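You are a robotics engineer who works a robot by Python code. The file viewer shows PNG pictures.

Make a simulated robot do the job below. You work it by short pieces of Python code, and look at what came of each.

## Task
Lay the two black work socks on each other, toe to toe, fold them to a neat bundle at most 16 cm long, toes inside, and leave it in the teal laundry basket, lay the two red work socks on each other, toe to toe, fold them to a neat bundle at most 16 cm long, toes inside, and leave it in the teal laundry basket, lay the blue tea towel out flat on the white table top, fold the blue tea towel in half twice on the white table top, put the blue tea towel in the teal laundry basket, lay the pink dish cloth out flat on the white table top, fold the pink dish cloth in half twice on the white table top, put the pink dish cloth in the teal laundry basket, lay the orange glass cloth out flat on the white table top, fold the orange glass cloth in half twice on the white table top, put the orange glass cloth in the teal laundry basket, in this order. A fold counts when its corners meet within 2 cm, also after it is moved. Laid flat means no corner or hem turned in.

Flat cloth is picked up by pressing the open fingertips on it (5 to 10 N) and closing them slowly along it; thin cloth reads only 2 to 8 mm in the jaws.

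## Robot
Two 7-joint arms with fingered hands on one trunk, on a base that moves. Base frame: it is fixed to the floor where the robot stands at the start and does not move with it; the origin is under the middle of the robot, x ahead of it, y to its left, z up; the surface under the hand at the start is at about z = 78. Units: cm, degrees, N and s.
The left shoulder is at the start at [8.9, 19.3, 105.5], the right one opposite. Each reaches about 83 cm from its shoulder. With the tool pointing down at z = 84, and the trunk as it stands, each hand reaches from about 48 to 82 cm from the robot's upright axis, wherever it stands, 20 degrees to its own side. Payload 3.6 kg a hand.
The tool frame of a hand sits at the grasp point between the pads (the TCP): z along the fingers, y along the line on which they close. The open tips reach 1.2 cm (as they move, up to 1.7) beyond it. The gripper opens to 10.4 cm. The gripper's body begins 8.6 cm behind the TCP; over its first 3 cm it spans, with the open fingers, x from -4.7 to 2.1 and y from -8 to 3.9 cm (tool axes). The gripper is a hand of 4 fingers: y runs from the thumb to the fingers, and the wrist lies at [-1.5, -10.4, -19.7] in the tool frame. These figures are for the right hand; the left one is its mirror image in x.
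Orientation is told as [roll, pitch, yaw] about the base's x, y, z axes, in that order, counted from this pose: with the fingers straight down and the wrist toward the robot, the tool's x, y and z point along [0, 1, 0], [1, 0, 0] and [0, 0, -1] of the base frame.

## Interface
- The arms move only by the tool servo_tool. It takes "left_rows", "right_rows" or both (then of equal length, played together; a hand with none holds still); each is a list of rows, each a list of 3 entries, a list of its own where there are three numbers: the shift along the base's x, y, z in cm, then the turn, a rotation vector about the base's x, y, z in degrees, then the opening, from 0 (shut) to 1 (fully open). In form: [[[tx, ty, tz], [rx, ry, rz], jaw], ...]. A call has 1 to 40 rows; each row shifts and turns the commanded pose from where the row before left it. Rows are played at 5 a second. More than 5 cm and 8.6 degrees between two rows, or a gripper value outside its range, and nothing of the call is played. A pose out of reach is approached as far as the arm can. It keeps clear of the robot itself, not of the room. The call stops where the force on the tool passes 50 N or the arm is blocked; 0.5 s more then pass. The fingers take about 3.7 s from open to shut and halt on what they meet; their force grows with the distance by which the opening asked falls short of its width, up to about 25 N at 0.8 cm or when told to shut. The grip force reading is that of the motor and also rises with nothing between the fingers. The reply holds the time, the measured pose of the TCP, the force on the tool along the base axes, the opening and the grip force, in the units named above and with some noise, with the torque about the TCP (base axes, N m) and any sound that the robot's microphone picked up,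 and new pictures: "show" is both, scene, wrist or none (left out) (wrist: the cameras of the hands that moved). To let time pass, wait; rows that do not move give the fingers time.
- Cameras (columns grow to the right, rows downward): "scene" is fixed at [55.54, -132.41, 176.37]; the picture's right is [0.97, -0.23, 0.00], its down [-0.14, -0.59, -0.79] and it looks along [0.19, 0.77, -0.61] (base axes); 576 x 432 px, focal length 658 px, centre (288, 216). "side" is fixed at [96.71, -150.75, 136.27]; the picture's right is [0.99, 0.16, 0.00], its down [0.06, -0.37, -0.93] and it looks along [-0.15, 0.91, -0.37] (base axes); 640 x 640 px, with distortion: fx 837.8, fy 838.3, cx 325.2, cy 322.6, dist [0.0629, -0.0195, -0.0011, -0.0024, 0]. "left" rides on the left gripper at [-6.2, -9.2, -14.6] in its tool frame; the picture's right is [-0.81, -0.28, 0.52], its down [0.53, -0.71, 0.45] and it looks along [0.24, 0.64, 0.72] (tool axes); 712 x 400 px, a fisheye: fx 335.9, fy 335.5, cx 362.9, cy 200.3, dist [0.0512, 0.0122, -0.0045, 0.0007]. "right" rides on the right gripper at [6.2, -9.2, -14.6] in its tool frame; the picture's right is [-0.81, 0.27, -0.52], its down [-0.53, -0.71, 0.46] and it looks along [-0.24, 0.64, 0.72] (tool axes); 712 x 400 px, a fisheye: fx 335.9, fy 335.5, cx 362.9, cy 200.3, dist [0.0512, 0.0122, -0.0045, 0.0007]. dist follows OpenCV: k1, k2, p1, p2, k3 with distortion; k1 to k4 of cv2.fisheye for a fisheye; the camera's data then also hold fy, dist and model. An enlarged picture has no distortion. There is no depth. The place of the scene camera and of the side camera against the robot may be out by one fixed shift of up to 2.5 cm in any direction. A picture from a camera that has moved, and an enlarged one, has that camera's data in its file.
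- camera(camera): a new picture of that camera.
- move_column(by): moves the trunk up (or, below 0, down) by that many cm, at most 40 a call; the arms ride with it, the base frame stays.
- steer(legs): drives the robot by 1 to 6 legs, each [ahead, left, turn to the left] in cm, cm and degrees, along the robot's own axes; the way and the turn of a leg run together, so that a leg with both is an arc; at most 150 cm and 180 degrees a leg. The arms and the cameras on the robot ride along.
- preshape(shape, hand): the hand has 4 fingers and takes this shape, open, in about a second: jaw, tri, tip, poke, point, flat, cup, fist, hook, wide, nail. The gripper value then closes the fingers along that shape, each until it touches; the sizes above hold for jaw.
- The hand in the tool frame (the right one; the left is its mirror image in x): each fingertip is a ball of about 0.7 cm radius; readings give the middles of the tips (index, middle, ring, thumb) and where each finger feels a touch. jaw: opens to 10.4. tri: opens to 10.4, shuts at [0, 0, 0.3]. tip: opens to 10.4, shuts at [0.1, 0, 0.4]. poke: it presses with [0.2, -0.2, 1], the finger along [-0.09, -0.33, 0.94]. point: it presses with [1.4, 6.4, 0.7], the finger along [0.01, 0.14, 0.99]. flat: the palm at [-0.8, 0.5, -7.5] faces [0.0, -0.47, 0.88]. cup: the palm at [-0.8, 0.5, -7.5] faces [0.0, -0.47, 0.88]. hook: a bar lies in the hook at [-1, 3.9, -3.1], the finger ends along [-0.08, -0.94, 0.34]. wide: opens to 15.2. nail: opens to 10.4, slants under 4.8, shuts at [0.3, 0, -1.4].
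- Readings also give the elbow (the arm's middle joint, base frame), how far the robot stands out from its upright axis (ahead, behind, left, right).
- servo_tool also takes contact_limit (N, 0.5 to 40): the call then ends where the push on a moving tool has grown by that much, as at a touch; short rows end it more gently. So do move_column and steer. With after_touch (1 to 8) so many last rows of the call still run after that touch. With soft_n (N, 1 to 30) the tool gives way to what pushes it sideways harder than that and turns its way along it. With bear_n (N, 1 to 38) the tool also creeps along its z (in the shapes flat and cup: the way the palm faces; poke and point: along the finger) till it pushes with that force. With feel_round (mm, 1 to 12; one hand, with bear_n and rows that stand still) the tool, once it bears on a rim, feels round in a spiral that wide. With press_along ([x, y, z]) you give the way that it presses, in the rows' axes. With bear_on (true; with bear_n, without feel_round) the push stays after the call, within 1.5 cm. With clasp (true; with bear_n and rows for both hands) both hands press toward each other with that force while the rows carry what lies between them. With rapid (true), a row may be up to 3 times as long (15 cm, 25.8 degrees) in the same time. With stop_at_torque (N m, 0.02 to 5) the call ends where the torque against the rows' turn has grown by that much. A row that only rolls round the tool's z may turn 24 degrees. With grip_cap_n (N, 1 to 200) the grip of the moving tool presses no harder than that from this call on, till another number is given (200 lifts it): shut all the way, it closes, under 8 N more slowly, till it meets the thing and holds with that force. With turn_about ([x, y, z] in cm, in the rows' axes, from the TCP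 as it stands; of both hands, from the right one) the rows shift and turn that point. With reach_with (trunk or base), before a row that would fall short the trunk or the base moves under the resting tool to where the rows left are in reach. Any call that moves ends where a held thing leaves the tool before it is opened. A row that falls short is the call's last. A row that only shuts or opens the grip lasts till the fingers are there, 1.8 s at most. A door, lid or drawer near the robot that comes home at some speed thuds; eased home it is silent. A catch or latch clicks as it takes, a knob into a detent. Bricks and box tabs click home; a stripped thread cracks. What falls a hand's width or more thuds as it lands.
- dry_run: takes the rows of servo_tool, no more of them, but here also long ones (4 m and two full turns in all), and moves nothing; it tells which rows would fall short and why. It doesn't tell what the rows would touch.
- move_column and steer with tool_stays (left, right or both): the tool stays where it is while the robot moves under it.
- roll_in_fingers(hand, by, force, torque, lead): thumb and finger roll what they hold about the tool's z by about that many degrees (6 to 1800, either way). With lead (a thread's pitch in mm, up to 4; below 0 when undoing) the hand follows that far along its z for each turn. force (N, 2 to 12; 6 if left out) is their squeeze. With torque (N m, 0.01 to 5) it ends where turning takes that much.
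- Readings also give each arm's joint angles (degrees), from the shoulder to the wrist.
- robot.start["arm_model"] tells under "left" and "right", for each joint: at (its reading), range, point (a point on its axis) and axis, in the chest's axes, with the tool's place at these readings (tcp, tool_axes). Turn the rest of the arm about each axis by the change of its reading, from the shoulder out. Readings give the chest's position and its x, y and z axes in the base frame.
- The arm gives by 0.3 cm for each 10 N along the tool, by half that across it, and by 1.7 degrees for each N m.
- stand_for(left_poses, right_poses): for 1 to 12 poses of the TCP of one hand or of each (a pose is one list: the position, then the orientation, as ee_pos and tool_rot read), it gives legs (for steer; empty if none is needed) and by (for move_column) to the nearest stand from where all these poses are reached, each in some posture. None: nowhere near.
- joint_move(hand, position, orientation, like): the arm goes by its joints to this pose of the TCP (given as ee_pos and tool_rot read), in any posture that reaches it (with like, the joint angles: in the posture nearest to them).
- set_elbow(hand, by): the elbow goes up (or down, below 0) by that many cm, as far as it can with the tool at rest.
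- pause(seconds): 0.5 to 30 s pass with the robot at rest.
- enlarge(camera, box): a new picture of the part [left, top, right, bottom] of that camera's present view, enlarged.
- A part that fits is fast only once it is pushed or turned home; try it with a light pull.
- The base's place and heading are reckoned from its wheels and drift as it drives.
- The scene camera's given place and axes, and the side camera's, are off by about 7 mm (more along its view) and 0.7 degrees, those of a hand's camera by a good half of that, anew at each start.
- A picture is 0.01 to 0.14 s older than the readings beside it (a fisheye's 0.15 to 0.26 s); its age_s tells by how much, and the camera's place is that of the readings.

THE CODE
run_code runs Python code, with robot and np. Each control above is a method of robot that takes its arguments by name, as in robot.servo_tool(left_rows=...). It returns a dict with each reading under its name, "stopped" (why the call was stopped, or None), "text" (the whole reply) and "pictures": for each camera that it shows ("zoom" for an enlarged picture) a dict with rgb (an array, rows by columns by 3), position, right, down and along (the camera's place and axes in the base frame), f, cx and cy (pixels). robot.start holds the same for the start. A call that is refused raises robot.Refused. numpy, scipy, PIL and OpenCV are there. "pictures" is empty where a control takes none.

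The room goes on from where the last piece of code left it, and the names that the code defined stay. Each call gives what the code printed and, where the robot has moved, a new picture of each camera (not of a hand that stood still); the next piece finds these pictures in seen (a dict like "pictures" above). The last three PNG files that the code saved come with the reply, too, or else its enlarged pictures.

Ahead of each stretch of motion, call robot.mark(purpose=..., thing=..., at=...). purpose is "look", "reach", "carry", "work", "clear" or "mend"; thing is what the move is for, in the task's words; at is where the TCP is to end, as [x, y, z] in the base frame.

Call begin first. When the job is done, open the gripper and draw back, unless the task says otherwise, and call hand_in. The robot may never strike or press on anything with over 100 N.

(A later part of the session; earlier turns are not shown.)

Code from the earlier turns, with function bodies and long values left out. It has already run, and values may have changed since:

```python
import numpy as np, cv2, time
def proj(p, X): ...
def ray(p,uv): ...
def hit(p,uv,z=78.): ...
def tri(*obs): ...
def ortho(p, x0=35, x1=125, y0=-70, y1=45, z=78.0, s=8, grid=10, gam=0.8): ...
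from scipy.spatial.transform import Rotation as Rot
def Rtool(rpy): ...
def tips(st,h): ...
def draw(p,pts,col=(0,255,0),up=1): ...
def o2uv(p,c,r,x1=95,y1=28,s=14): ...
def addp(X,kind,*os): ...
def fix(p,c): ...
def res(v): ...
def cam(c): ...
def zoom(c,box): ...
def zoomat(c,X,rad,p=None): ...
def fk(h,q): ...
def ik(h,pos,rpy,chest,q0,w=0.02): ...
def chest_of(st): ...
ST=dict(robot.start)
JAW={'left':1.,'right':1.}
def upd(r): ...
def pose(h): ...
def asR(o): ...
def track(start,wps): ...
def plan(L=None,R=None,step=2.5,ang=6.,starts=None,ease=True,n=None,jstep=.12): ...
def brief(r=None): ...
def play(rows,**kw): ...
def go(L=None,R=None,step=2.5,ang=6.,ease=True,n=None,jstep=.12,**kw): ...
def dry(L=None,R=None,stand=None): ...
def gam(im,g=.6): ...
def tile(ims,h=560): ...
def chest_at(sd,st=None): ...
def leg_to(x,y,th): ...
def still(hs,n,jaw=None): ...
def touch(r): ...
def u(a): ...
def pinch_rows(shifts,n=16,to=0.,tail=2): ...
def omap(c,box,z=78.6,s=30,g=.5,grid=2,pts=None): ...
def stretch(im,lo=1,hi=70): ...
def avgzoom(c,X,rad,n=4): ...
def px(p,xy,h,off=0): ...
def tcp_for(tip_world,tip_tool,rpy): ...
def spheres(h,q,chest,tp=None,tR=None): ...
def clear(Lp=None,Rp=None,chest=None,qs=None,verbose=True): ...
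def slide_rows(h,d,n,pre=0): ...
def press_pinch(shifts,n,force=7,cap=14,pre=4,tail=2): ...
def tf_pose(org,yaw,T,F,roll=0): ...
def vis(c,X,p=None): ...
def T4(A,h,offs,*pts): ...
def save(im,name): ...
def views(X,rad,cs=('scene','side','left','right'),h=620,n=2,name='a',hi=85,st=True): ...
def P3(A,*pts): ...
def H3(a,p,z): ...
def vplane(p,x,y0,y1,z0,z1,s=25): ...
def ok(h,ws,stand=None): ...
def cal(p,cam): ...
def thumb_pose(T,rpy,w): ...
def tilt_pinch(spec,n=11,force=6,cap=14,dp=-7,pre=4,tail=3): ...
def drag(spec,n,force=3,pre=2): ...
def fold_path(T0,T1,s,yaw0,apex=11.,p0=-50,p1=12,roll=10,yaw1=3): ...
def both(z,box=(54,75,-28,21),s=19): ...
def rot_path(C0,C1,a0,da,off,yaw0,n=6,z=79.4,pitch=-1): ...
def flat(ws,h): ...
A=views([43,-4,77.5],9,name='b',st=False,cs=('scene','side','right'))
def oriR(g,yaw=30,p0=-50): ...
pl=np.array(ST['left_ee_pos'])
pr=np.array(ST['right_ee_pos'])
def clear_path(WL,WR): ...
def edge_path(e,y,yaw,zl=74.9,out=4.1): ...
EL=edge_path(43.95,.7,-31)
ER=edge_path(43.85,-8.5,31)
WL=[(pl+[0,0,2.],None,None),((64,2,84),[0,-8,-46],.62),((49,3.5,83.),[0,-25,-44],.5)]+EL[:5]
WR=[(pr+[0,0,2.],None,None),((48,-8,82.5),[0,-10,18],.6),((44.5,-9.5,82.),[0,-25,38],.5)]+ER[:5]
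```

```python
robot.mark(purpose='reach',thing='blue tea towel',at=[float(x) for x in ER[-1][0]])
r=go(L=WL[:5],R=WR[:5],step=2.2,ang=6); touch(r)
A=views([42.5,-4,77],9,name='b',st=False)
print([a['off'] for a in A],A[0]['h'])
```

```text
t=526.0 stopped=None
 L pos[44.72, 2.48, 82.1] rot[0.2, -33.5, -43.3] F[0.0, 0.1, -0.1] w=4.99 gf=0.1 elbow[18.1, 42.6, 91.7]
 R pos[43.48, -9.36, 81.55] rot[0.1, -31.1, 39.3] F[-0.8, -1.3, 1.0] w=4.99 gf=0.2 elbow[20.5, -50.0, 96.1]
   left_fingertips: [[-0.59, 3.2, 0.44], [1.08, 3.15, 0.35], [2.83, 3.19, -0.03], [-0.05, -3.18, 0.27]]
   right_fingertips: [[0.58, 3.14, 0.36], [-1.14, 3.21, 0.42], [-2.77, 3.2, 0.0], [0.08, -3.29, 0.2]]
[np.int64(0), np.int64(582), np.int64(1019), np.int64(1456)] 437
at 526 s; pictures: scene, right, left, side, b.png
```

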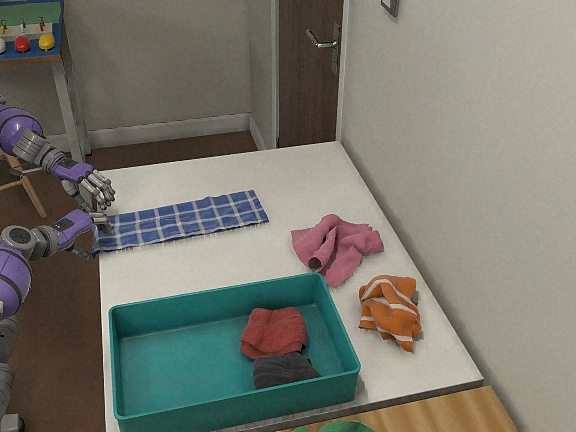

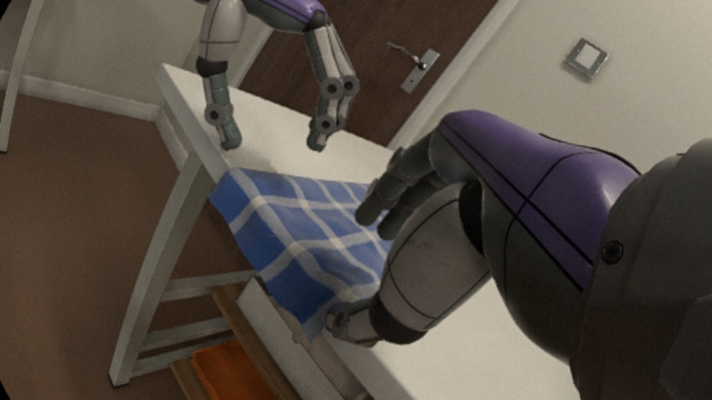

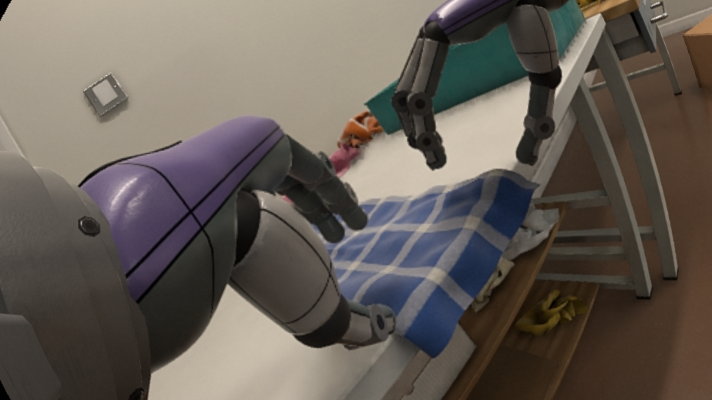

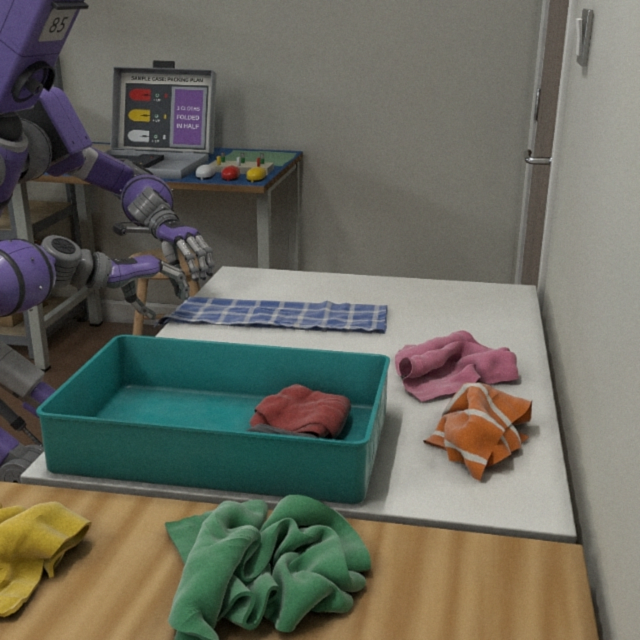

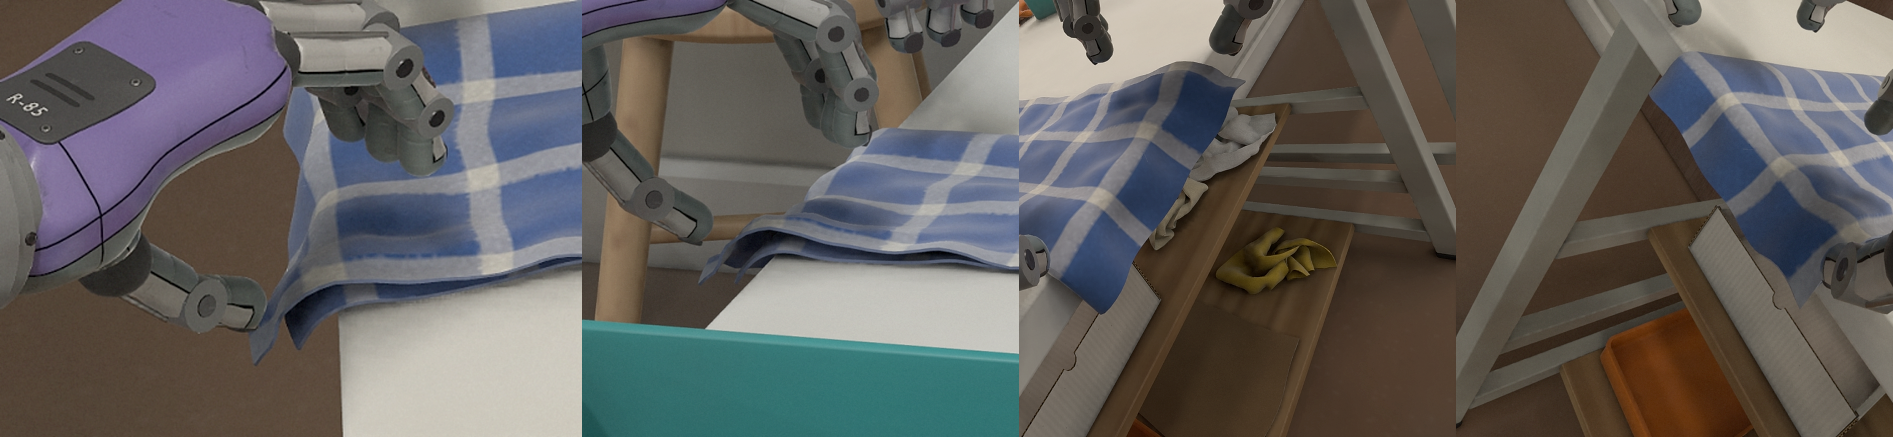

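```python
print(r['text']); print(JAW)
print('crease corner',P3(A,None,None,(1105,313),(1650,100)))
print('top corner',P3(A,(258,365),(702,283),(1246,81),None))
print(dry(EL[:5],ER[:5]))
```

```text
time_s: 526.0
left_ee_pos: [44.72, 2.48, 82.1]
left_tool_rot: [0.2, -33.5, -43.3]
left_ft_force: [0.0, 0.1, -0.1]
left_ft_torque: [-0.02, 0.03, 0.0]
left_grip_width: 4.99
left_finger_force: 0.1
left_shape: jaw
left_fingertips: [[-0.59, 3.2, 0.44], [1.08, 3.15, 0.35], [2.83, 3.19, -0.03], [-0.05, -3.18, 0.27]]
left_joint angles: [60.3, 62.6, -51.7, 140.8, 13.6, -34.5, 46.2]
left_elbow: [18.1, 42.6, 91.7]
right_ee_pos: [43.48, -9.36, 81.55]
right_tool_rot: [0.1, -31.1, 39.3]
right_ft_force: [-0.8, -1.3, 1.0]
right_ft_torque: [0.01, 0.04, 0.02]
right_grip_width: 4.99
right_finger_force: 0.2
right_shape: jaw
right_fingertips: [[0.58, 3.14, 0.36], [-1.14, 3.21, 0.42], [-2.77, 3.2, 0.0], [0.08, -3.29, 0.2]]
right_joint angles: [83.8, 66.2, -79.5, 143.8, -0.9, -40.6, 67.8]
right_elbow: [20.5, -50.0, 96.1]
right hand out of reach, approached as far as the arm can: row 16 (row 16: joint 4 at its end (1 is at the shoulder); short by 0.7 cm and 2.0 degrees)
left joints allow a turn about the tool's z of: [30.0, -10.0]
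right joints allow a turn about the tool's z of: [0.0, -60.0]
trunk travel left (down, up): [-28.5, 25.1]
robot x, y, heading: [0.31, -3.11, -0.2]
stands out: [50.0, 29.0, 53.0, 53.0]
chest position: [7.45, -3.19, 106.9]
chest axes: [[0.8197, -0.0064, -0.5727], [0.0077, 1.0, -0.0001], [0.5727, -0.0043, 0.8198]]
{'left': 0.498, 'right': 0.498}
crease corner (array([42.93,  3.15, 75.13]), [0.09, 0.09])
top corner (array([ 41.16, -10.9 ,  76.82]), [0.1, 0.12, 0.11])
every row is in reach
left fingertips at the last pose, as now bent (base frame): [[45.8, -1.7, 81.9], [46.6, -0.2, 82.0], [47.3, 1.4, 82.2], [42.7, 0.9, 77.0]]
right fingertips at the last pose, as now bent (base frame): [[45.7, -6.1, 81.9], [46.5, -7.5, 81.9], [47.1, -9.1, 82.2], [42.4, -8.7, 76.9]]
at 526 s; pictures: scene, side
```

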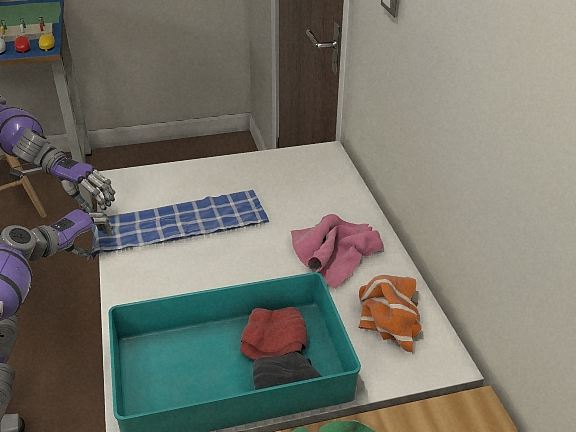

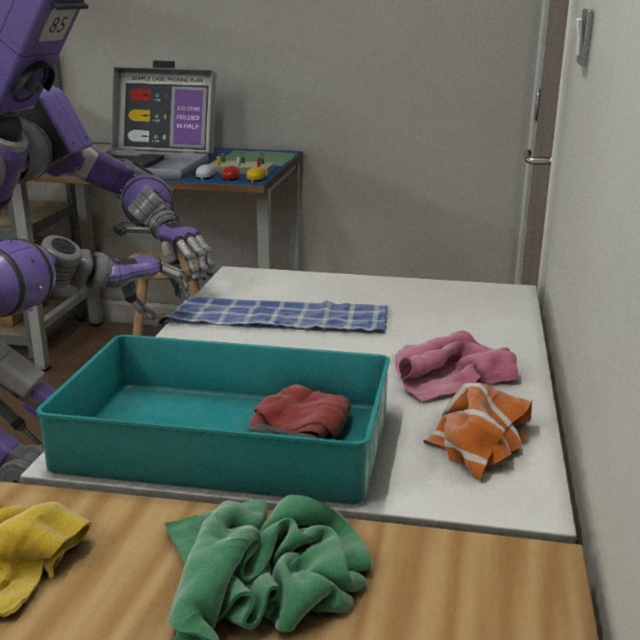

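```python
def play(rows,**kw):
    N=len(next(iter(rows.values()))); r=None
    k=int(np.ceil(N/40)); cuts=np.linspace(0,N,k+1).astype(int)
    for a,b in zip(cuts[:-1],cuts[1:]):
        r=upd(robot.servo_tool(**{h:v_[a:b] for h,v_ in rows.items()},**kw))
        short=[l for l in r['text'].split('\n') if 'out of reach' in l or 'short by' in l]
        for h in rows: JAW[h[:-5]]=rows[h][b-1][2]
        if short: print('SHORT',short)
        if r['stopped'] or short:
            for h in rows:
                if JAW[h[:-5]]>0: JAW[h[:-5]]=round(min(1,ST[h[:-5]+'_grip_width']/10.45),3)
            break
    return r
def dryrows(L=None,R=None,**kw):
    rows=plan(L,R,**kw); N=len(next(iter(rows.values())))
    if N>40: return 'too many rows %d'%N
    return 'N=%d '%N+' | '.join(l for l in robot.dry_run(**rows)['text'].split('\n') if 'fingertips' not in l)
def epath(e,y,yaw,deep,zl=74.9,out=4.1,dy0=14):
    s=np.sign(yaw)
    if deep: S=[(-out,1.5,78.2,-43,4.6,dy0),(-out+.5,.6,73.9,-52,5.9,3),(.3,0,73.9,-52,5.9,0),(.2,0,74.9,-52,5.6,0),(-.5,0,75.15,-52,5.4,0),(-.97,0,75.9,-52,5.,0),(-1.,0,77.4,-52,3.8,0)]
    else: S=[(-out,1.5,78.2,-43,4.6,dy0),(-out+.2,.6,zl,-52,5.2,6),(-1.3,0,zl,-52,5.2,0),(-.95,0,zl+.3,-52,5.2,0),(-.95,0,zl+.7,-52,5.1,0),(-1.0,0,76.3,-52,4.8,0),(-1.0,0,77.5,-52,3.7,0)]
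    return [thumb_pose((e+a,y-s*b,z),[0,p,yaw+s*dy],w) for a,b,z,p,w,dy in S]
JAW['left']=JAW['right']=.478
EL=epath(43.95,.8,-31,True); ER=epath(43.85,-8.5,31,False,dy0=17)
print(dryrows(EL,ER,step=1.1,ang=5,jstep=.06)); clear_path(EL,ER)
```

```text
N=17 every row is in reach
(2.5, 'fingers', 'fingers') (3.5, 'fingers', 'fingers') (3.3, 'fingers', 'fingers') (2.8, 'fingers', 'fingers') (2.9, 'fingers', 'fingers') (3.3, 'fingers', 'fingers') (3.5, 'fingers', 'fingers')
at 526 s; pictures: scene, side
```

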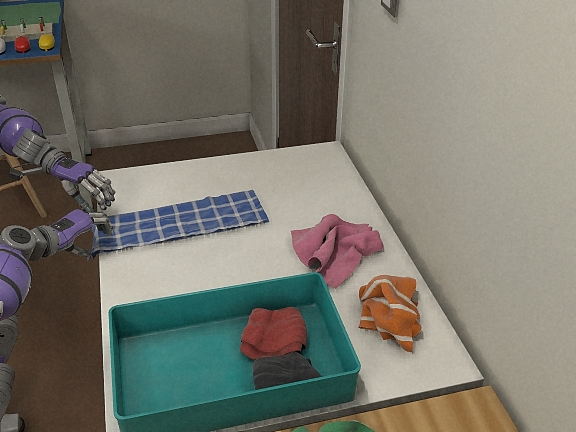

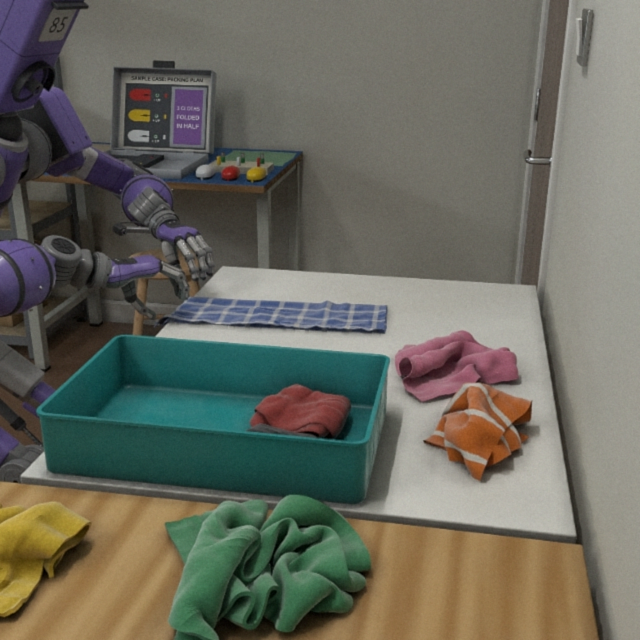

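```python
print(dryrows(EL,ER,step=.9,ang=4,jstep=.06))
r=go(L=EL,R=ER,step=.9,ang=4,jstep=.06); touch(r)
print(tips(ST,'left').round(2),tips(ST,'right').round(2))
A=views([42.5,-4,78],9,name='b',st=False)
```

```text
N=20 every row is in reach
t=530.5 stopped=None
 L pos[44.2, 0.07, 79.67] rot[0.0, -51.9, -31.0] F[-0.1, 0.2, -0.1] w=3.76 gf=0.0 elbow[6.8, 33.9, 80.0]
 R pos[44.08, -7.7, 79.68] rot[-0.2, -51.9, 31.1] F[-2.6, -1.7, 2.0] w=3.85 gf=0.1 elbow[14.7, -46.7, 86.7]
   left_fingertips: [[-0.61, 2.57, 0.4], [1.0, 2.61, 0.41], [2.77, 2.7, -0.02], [0.01, -2.61, 0.32]]
   right_fingertips: [[0.58, 2.63, 0.49], [-1.05, 2.71, 0.43], [-2.81, 2.55, -0.03], [-0.04, -2.55, 0.26]]
[[ 4.551e+01 -1.430e+00  8.145e+01]
 [ 4.637e+01 -7.000e-02  8.147e+01]
 [ 4.704e+01  1.590e+00  8.181e+01]
 [ 4.304e+01  7.800e-01  7.742e+01]] [[45.5  -6.17 81.45]
 [46.34 -7.56 81.55]
 [46.85 -9.31 81.71]
 [42.93 -8.44 77.51]]
at 531 s; pictures: scene, right, left, side, b.png
```

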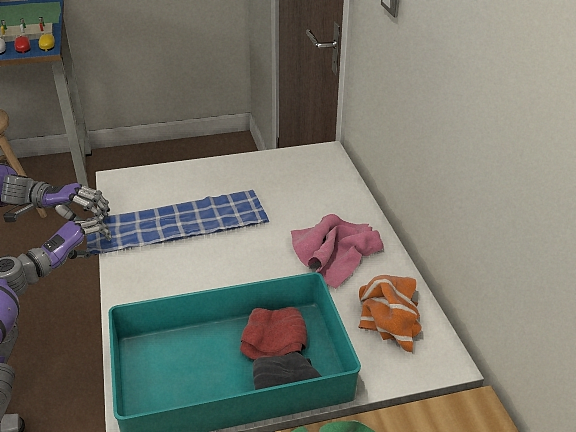

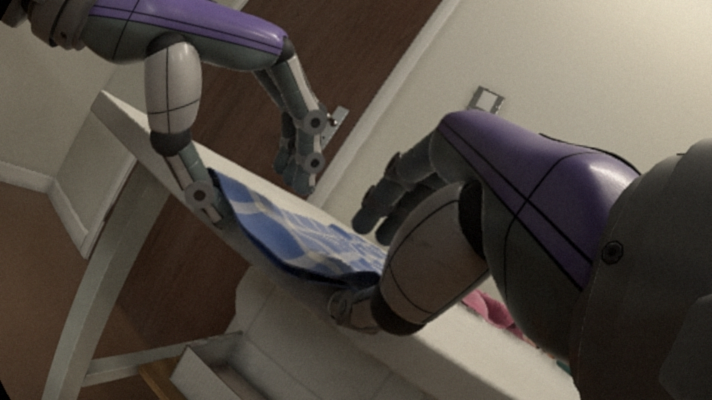

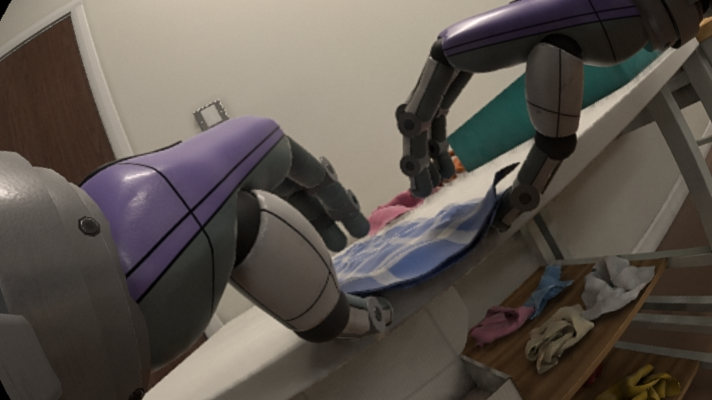

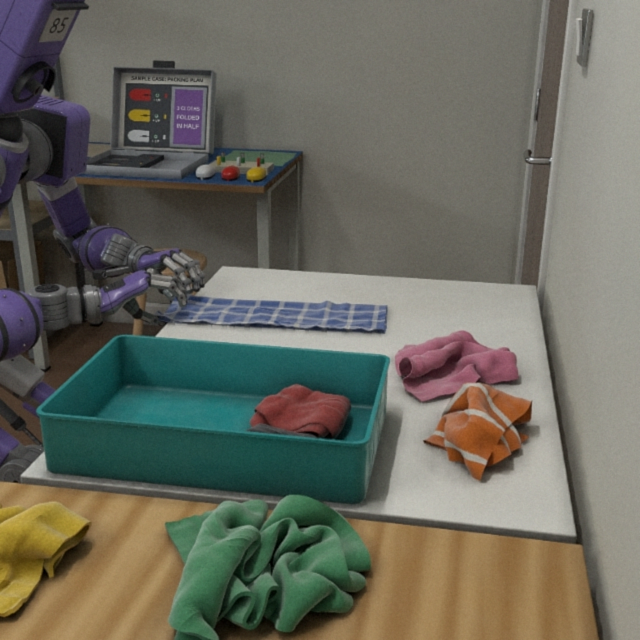

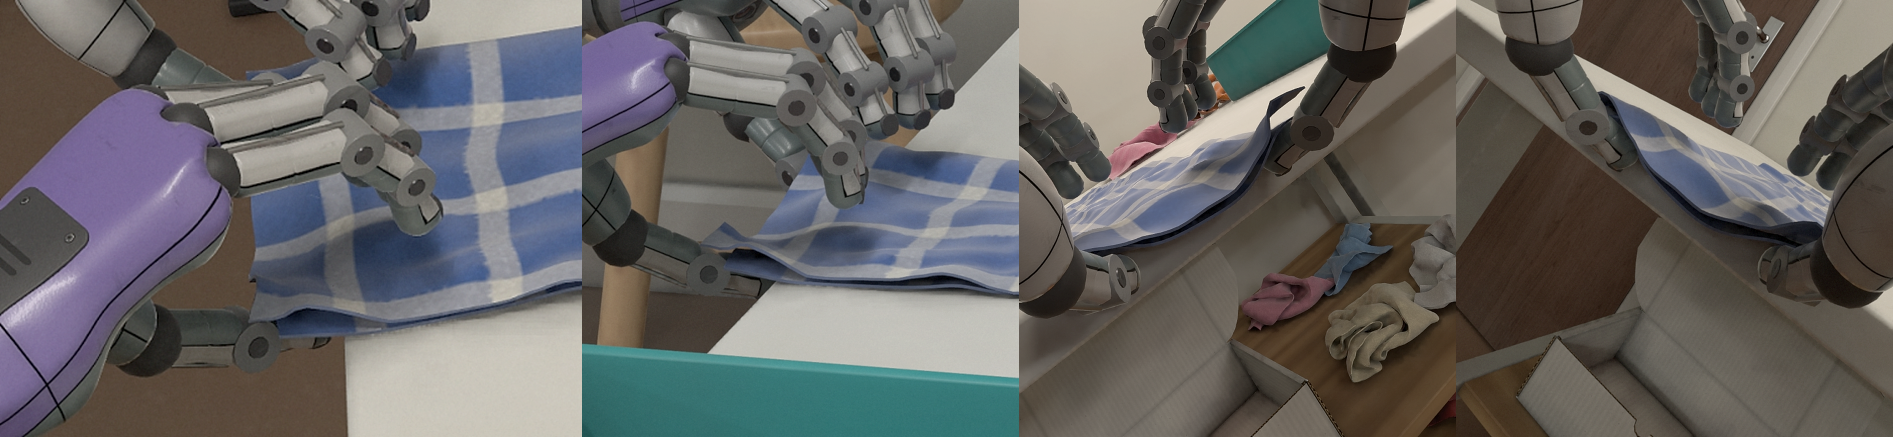

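```python
CL=[thumb_pose((42.95,.8,78.75),[0,-50,-31],0.)]; CR=[thumb_pose((42.85,-8.5,78.75),[0,-50,31],0.)]
print(dryrows(CL,CR,n=9))
r=go(L=CL,R=CR,n=9,grip_cap_n=10); r=play(still(['left','right'],3)); brief(); touch(r)
A=views([42.5,-4,78.5],9,name='b',st=False)
save(omap('scene',(36,90,-20,15),z=78.4,s=16,g=.8,grid=5),'a')
```

```text
N=9 every row is in reach
t=532.8 stopped=None
 L pos[43.14, 0.74, 79.49] rot[-0.2, -49.8, -30.9] F[0.4, 0.3, 0.0] w=0.0 gf=2.0 elbow[6.6, 35.2, 81.1]
 R pos[43.06, -8.4, 79.59] rot[0.1, -50.3, 30.8] F[-2.6, -1.2, 1.7] w=0.0 gf=1.8 elbow[14.1, -47.5, 87.6]
t=533.8 stopped=None
 L pos[43.16, 0.68, 79.51] rot[-0.2, -49.8, -30.9] F[0.2, 0.0, 0.3] w=0.0 gf=9.6 elbow[6.7, 35.19, 81.0]
 R pos[43.06, -8.39, 79.58] rot[0.2, -50.3, 30.8] F[-2.6, -1.3, 1.9] w=0.0 gf=9.8 elbow[14.1, -47.5, 87.5]
   left_fingertips: [[-0.62, 0.4, 0.39], [1.08, 0.26, 0.37], [2.83, 0.05, -0.05], [0.05, -0.9, 0.45]]
   right_fingertips: [[0.56, 0.47, 0.4], [-1.23, 0.27, 0.41], [-2.81, -0.02, 0.01], [0.01, -0.76, 0.39]]
at 534 s; pictures: scene, right, left, side, b.png, a.png
```

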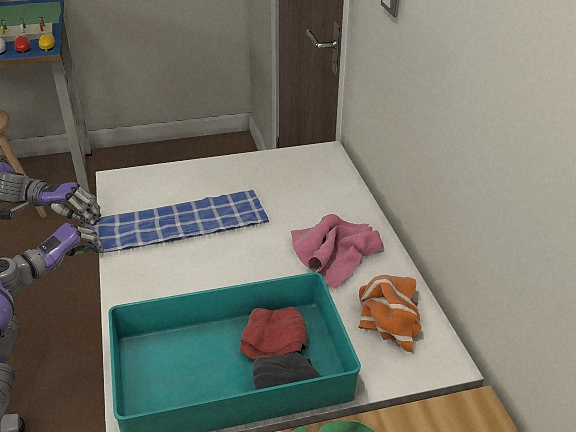

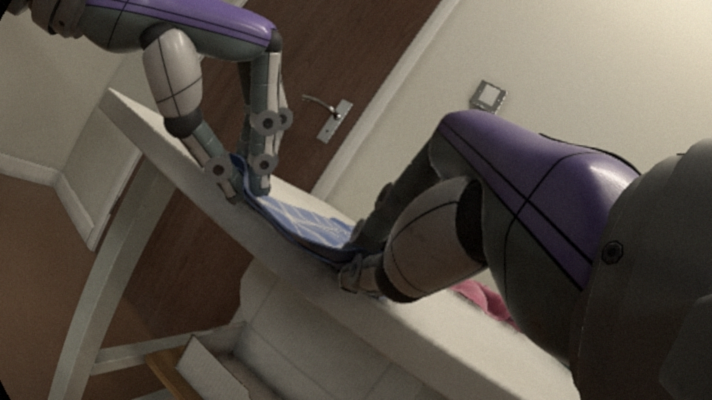

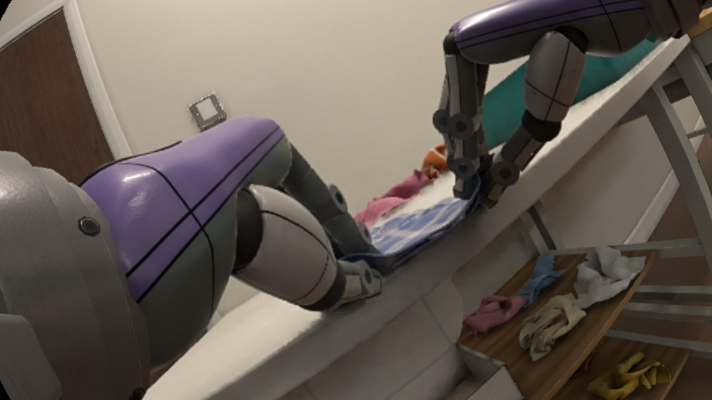

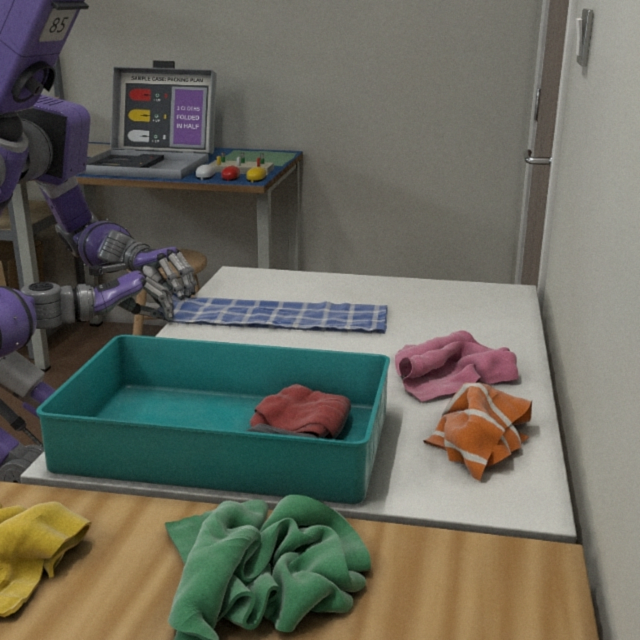

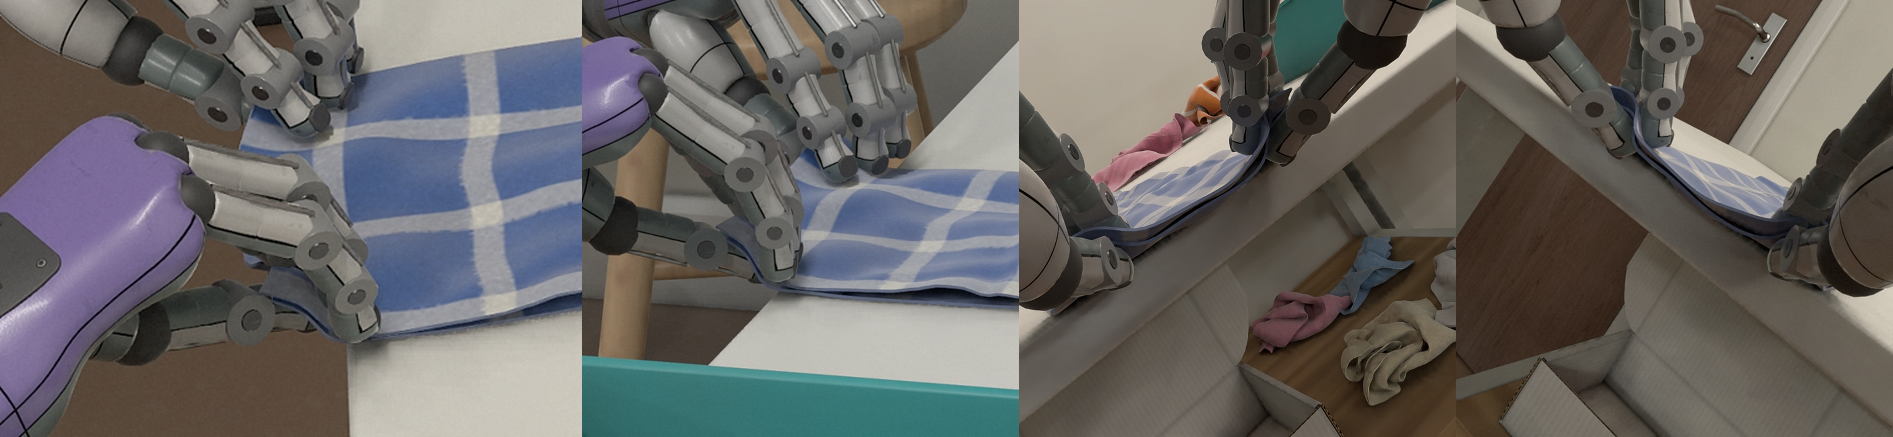

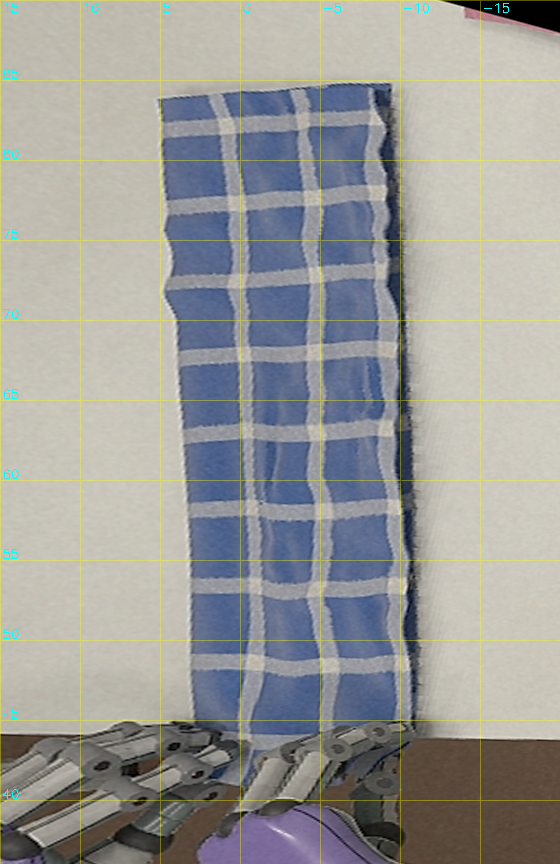

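```python
def Ry(a): return Rot.from_euler('y',a,degrees=True).as_matrix()
def rpy_of(R):
    R0=Rtool([0,0,0]); return list(Rot.from_matrix(R@R0.T).as_euler('xyz',degrees=True))
print(np.round(rpy_of(Rtool([5,-20,30])),2))
G={'left':Rtool([0,-50,-31]),'right':Rtool([0,-50,31])}
def pair(x,z,phi,yc=-3.85,half=4.65,w=0.,dx=0.,dyaw=0.):
    o=[]
    for h,s in (('left',1),('right',-1)):
        Rz=Rot.from_euler('z',dyaw,degrees=True).as_matrix()
        o.append(thumb_pose(np.array([x,yc,z])+Rz@np.array([s*dx,s*half,0]),rpy_of(Rz@Ry(phi)@G[h]),w))
    return o
def pairs(S,**kw):
    P=[pair(*s,**kw) for s in S]; return [p[0] for p in P],[p[1] for p in P]
WL,WR=pairs([(44.5,81.5,10),(47,88,26),(48,96,36),(48,103,42)])
print([np.round(w[1]) for w in WR])
print(dryrows(WL,WR,step=2.,ang=5)); clear_path(WL,WR)
XL,XR=pairs([(50,99,46),(56,94,54),(62,88,62),(66,83,70),(67,81,72)])
print(dry(WL+XL,WR+XR)); clear_path(WL+XL,WR+XR); print(np.round(XR[-1][1]))
```

```text
[  5. -20.  30.]
[array([  7., -41.,  26.]), array([ 15., -27.,  22.]), array([ 18., -17.,  20.]), array([ 21., -12.,  20.])]
N=15 every row is in reach
(4.3, 'fingers', 'fingers') (3.8, 'fingers', 'fingers') (3.8, 'fingers', 'fingers') (3.9, 'fingers', 'fingers') 
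left hand would fall short: row 2, 3 (row 2: joint 4 at its end (1 is at the shoulder); short by 5.5 cm and 13.0 degrees; another posture of the arm reaches the last pose; with reach_with the robot looks for a place from which the rows are in reach)
left fingertips at the last pose, as now bent (base frame): [[67.9, -0.1, 80.8], [68.1, 1.4, 80.0], [68.2, 3.1, 79.6], [66.8, 0.8, 80.9]]
right fingertips at the last pose, as now bent (base frame): [[67.8, -7.6, 80.7], [68.1, -9.1, 79.9], [68.2, -10.8, 79.6], [66.9, -8.5, 80.9]]
(4.3, 'fingers', 'fingers') (3.8, 'fingers', 'fingers') (3.8, 'fingers', 'fingers') (3.9, 'fingers', 'fingers') (4.7, 'fingers', 'fingers') (4.3, 'fingers', 'fingers') (3.8, 'fingers', 'fingers') (4.2, 'fingers', 'fingers') (3.5, 'fingers', 'fingers') 
[31. 17. 20.]
at 534 s; pictures: scene, side
```

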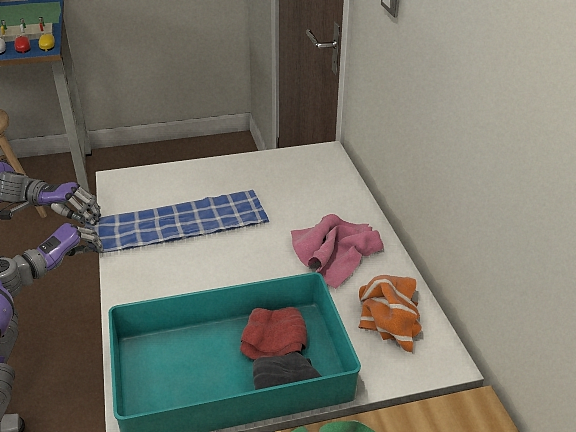

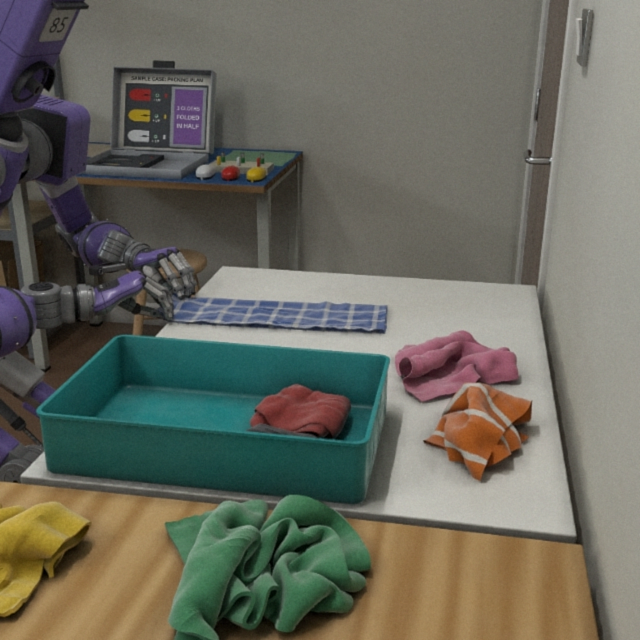

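```python
WL,WR=pairs([(45,81.5,11),(48,88,28),(49,96,38),(48.5,103,43)])
t=dryrows(WL,WR,step=1.8,ang=4.5); print(t)
if 'every row' in t:
    robot.mark(purpose='work',thing='blue tea towel',at=[68,-8.5,81])
    r=go(L=WL,R=WR,step=1.8,ang=4.5); touch(r)
    save(omap('scene',(40,90,-20,15),z=78.4,s=16,g=.8,grid=5),'a')
    A=views([58,-4,88],20,name='b',st=False,cs=('scene','side'))
```

```text
N=17 every row is in reach
t=537.7 stopped=None
 L pos[49.2, 0.6, 103.37] rot[-21.1, -10.8, -19.5] F[0.1, 0.2, 0.0] w=0.0 gf=10.1 elbow[34.7, 32.7, 98.0]
 R pos[49.2, -8.36, 103.4] rot[21.0, -10.6, 19.9] F[0.2, -1.0, -0.3] w=0.0 gf=9.8 elbow[30.8, -44.9, 105.3]
   left_fingertips: [[-0.62, 0.4, 0.39], [1.08, 0.26, 0.37], [2.83, 0.05, -0.05], [0.05, -0.9, 0.45]]
   right_fingertips: [[0.48, 0.47, 0.47], [-1.23, 0.27, 0.41], [-2.81, -0.02, 0.01], [0.01, -0.76, 0.39]]
at 538 s; pictures: scene, right, left, side, a.png, b.png
```

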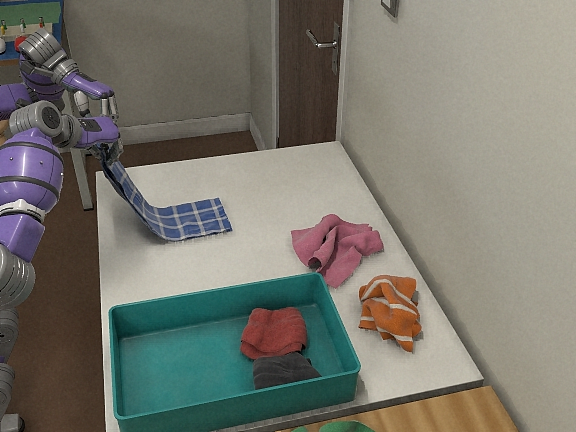

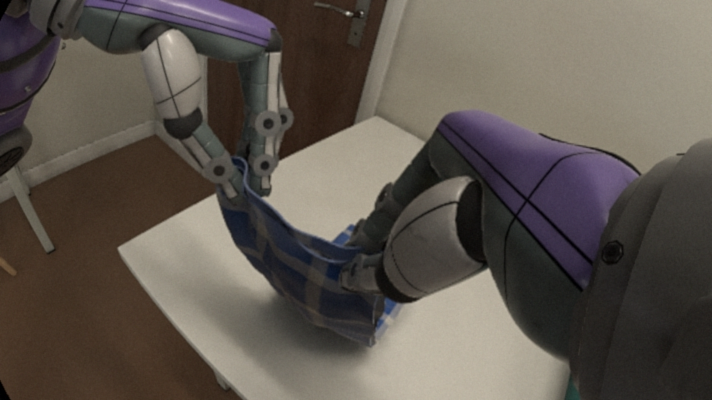

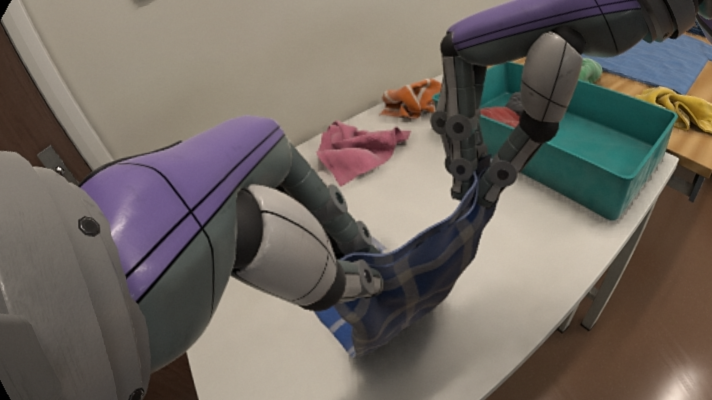

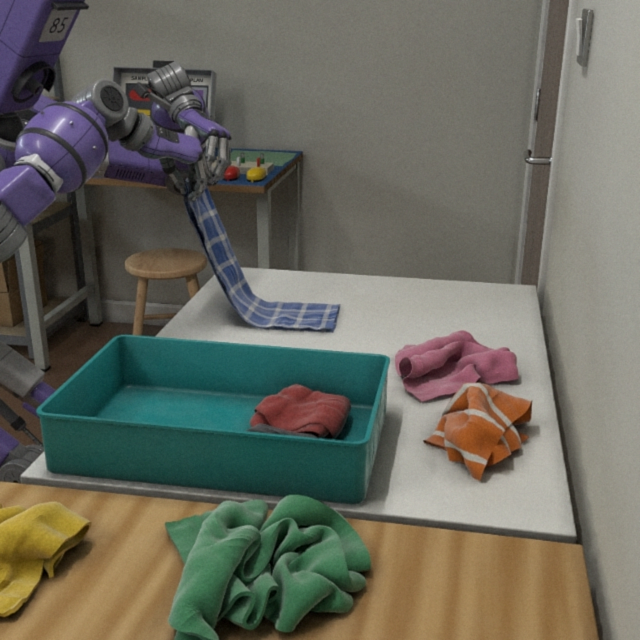

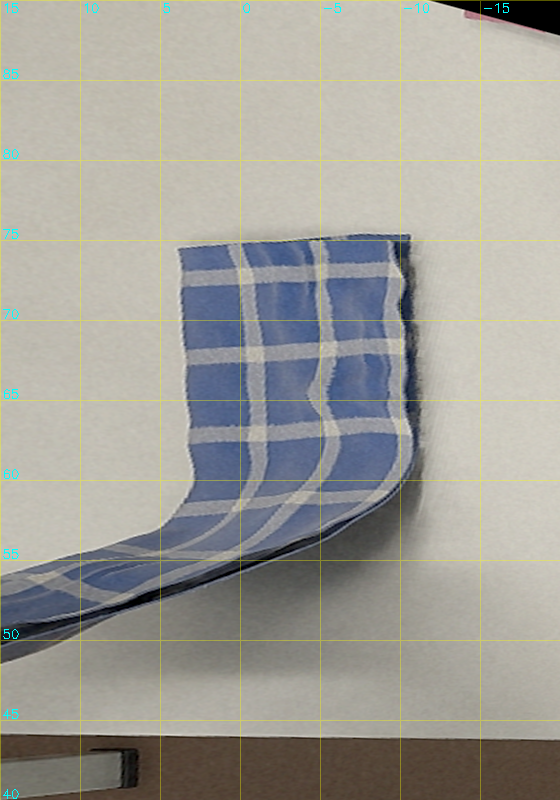

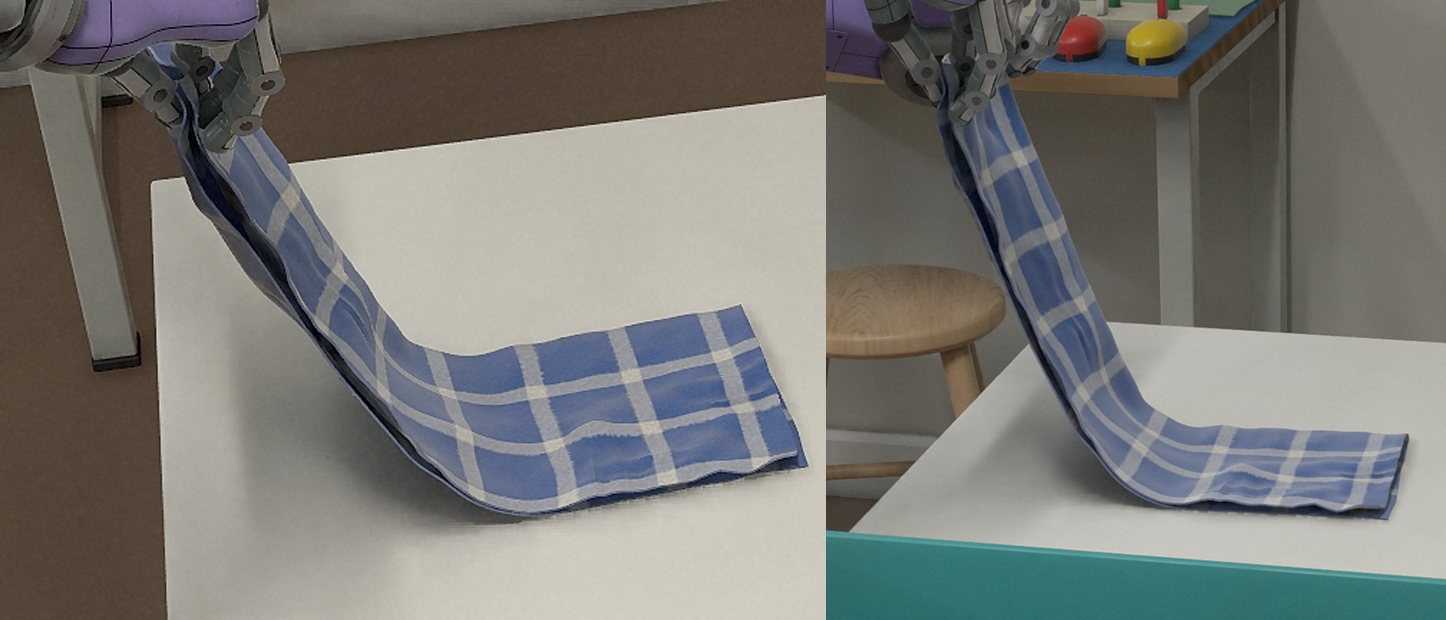

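```python
for xe in (68,70,71.5,73):
    XL,XR=pairs([(50,99.5,46),(55.5,95.5,54),(62,90,62),(xe-3,85,69),(xe,81,72)],yc=-3.5)
    print(xe,dryrows(XL,XR,step=2.,ang=5)[:260])
```

```text
68 N=17 every row is in reach
70 N=18 left hand would fall short: row 18 (row 18: the arm is stretched; short by 0.7 cm and 0.0 degrees; the last pose is in reach with the trunk moved by -5.0 cm; with reach_with the robot looks for a place from which the rows are in reach) | right hand would 
71.5 N=18 left hand would fall short: row 17, 18 (row 17: the arm is stretched; short by 1.6 cm and 1.0 degrees; the last pose is in reach with the trunk moved by -10.0 cm; with reach_with the robot looks for a place from which the rows are in reach) | right hand w
73 N=19 left hand would fall short: row 17, 18, 19 (row 17: the arm is stretched; short by 1.8 cm and 1.0 degrees; the last pose is in reach with the trunk moved by -15.0 cm; with reach_with the robot looks for a place from which the rows are in reach) | right ha
at 538 s; pictures: scene, side
```

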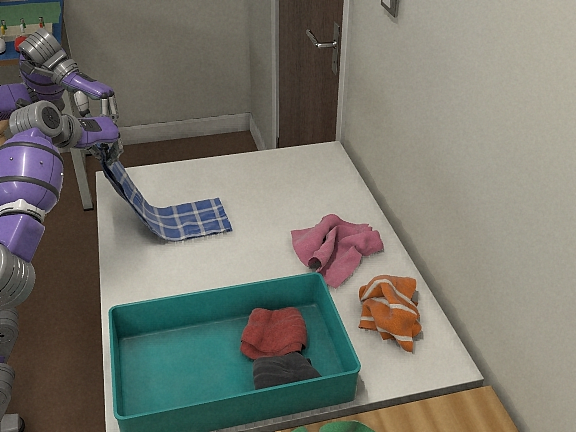

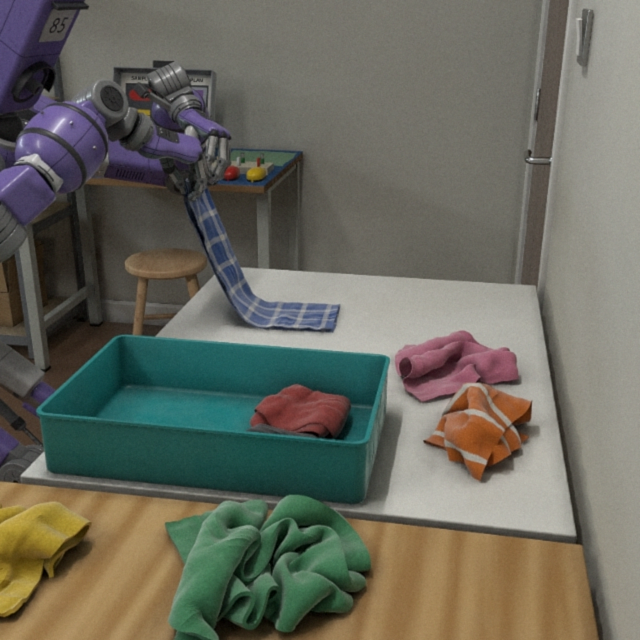

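```python
WL,WR=pairs([(44.5,103,46),(45.5,99.5,47),(48.5,96.5,50)],yc=-3.9)
t=dryrows(WL,WR,step=1.3,ang=4.5); print(t)
if 'every row' in t:
    r=go(L=WL,R=WR,step=1.3,ang=4.5); touch(r)
    save(omap('scene',(44,80,-16,10),z=78.5,s=24,g=.8,grid=2),'a')
    A=views([58,-4,86],17,name='b',st=False,cs=('scene','side'))
```

```text
N=11 every row is in reach
t=540.7 stopped=None
 L pos[49.25, 0.68, 96.85] rot[-23.2, -3.7, -19.5] F[-0.1, -0.1, 0.2] w=0.0 gf=10.0 elbow[33.0, 33.5, 94.9]
 R pos[49.23, -8.46, 96.74] rot[22.9, -3.9, 19.2] F[0.2, -0.4, -0.1] w=0.0 gf=10.3 elbow[30.3, -45.2, 102.5]
   left_fingertips: [[-0.62, 0.4, 0.39], [1.08, 0.26, 0.37], [2.83, 0.05, -0.05], [0.05, -0.9, 0.45]]
   right_fingertips: [[0.48, 0.47, 0.47], [-1.23, 0.27, 0.41], [-2.81, -0.02, 0.01], [0.01, -0.76, 0.39]]
at 541 s; pictures: scene, right, left, side, a.png, b.png
```

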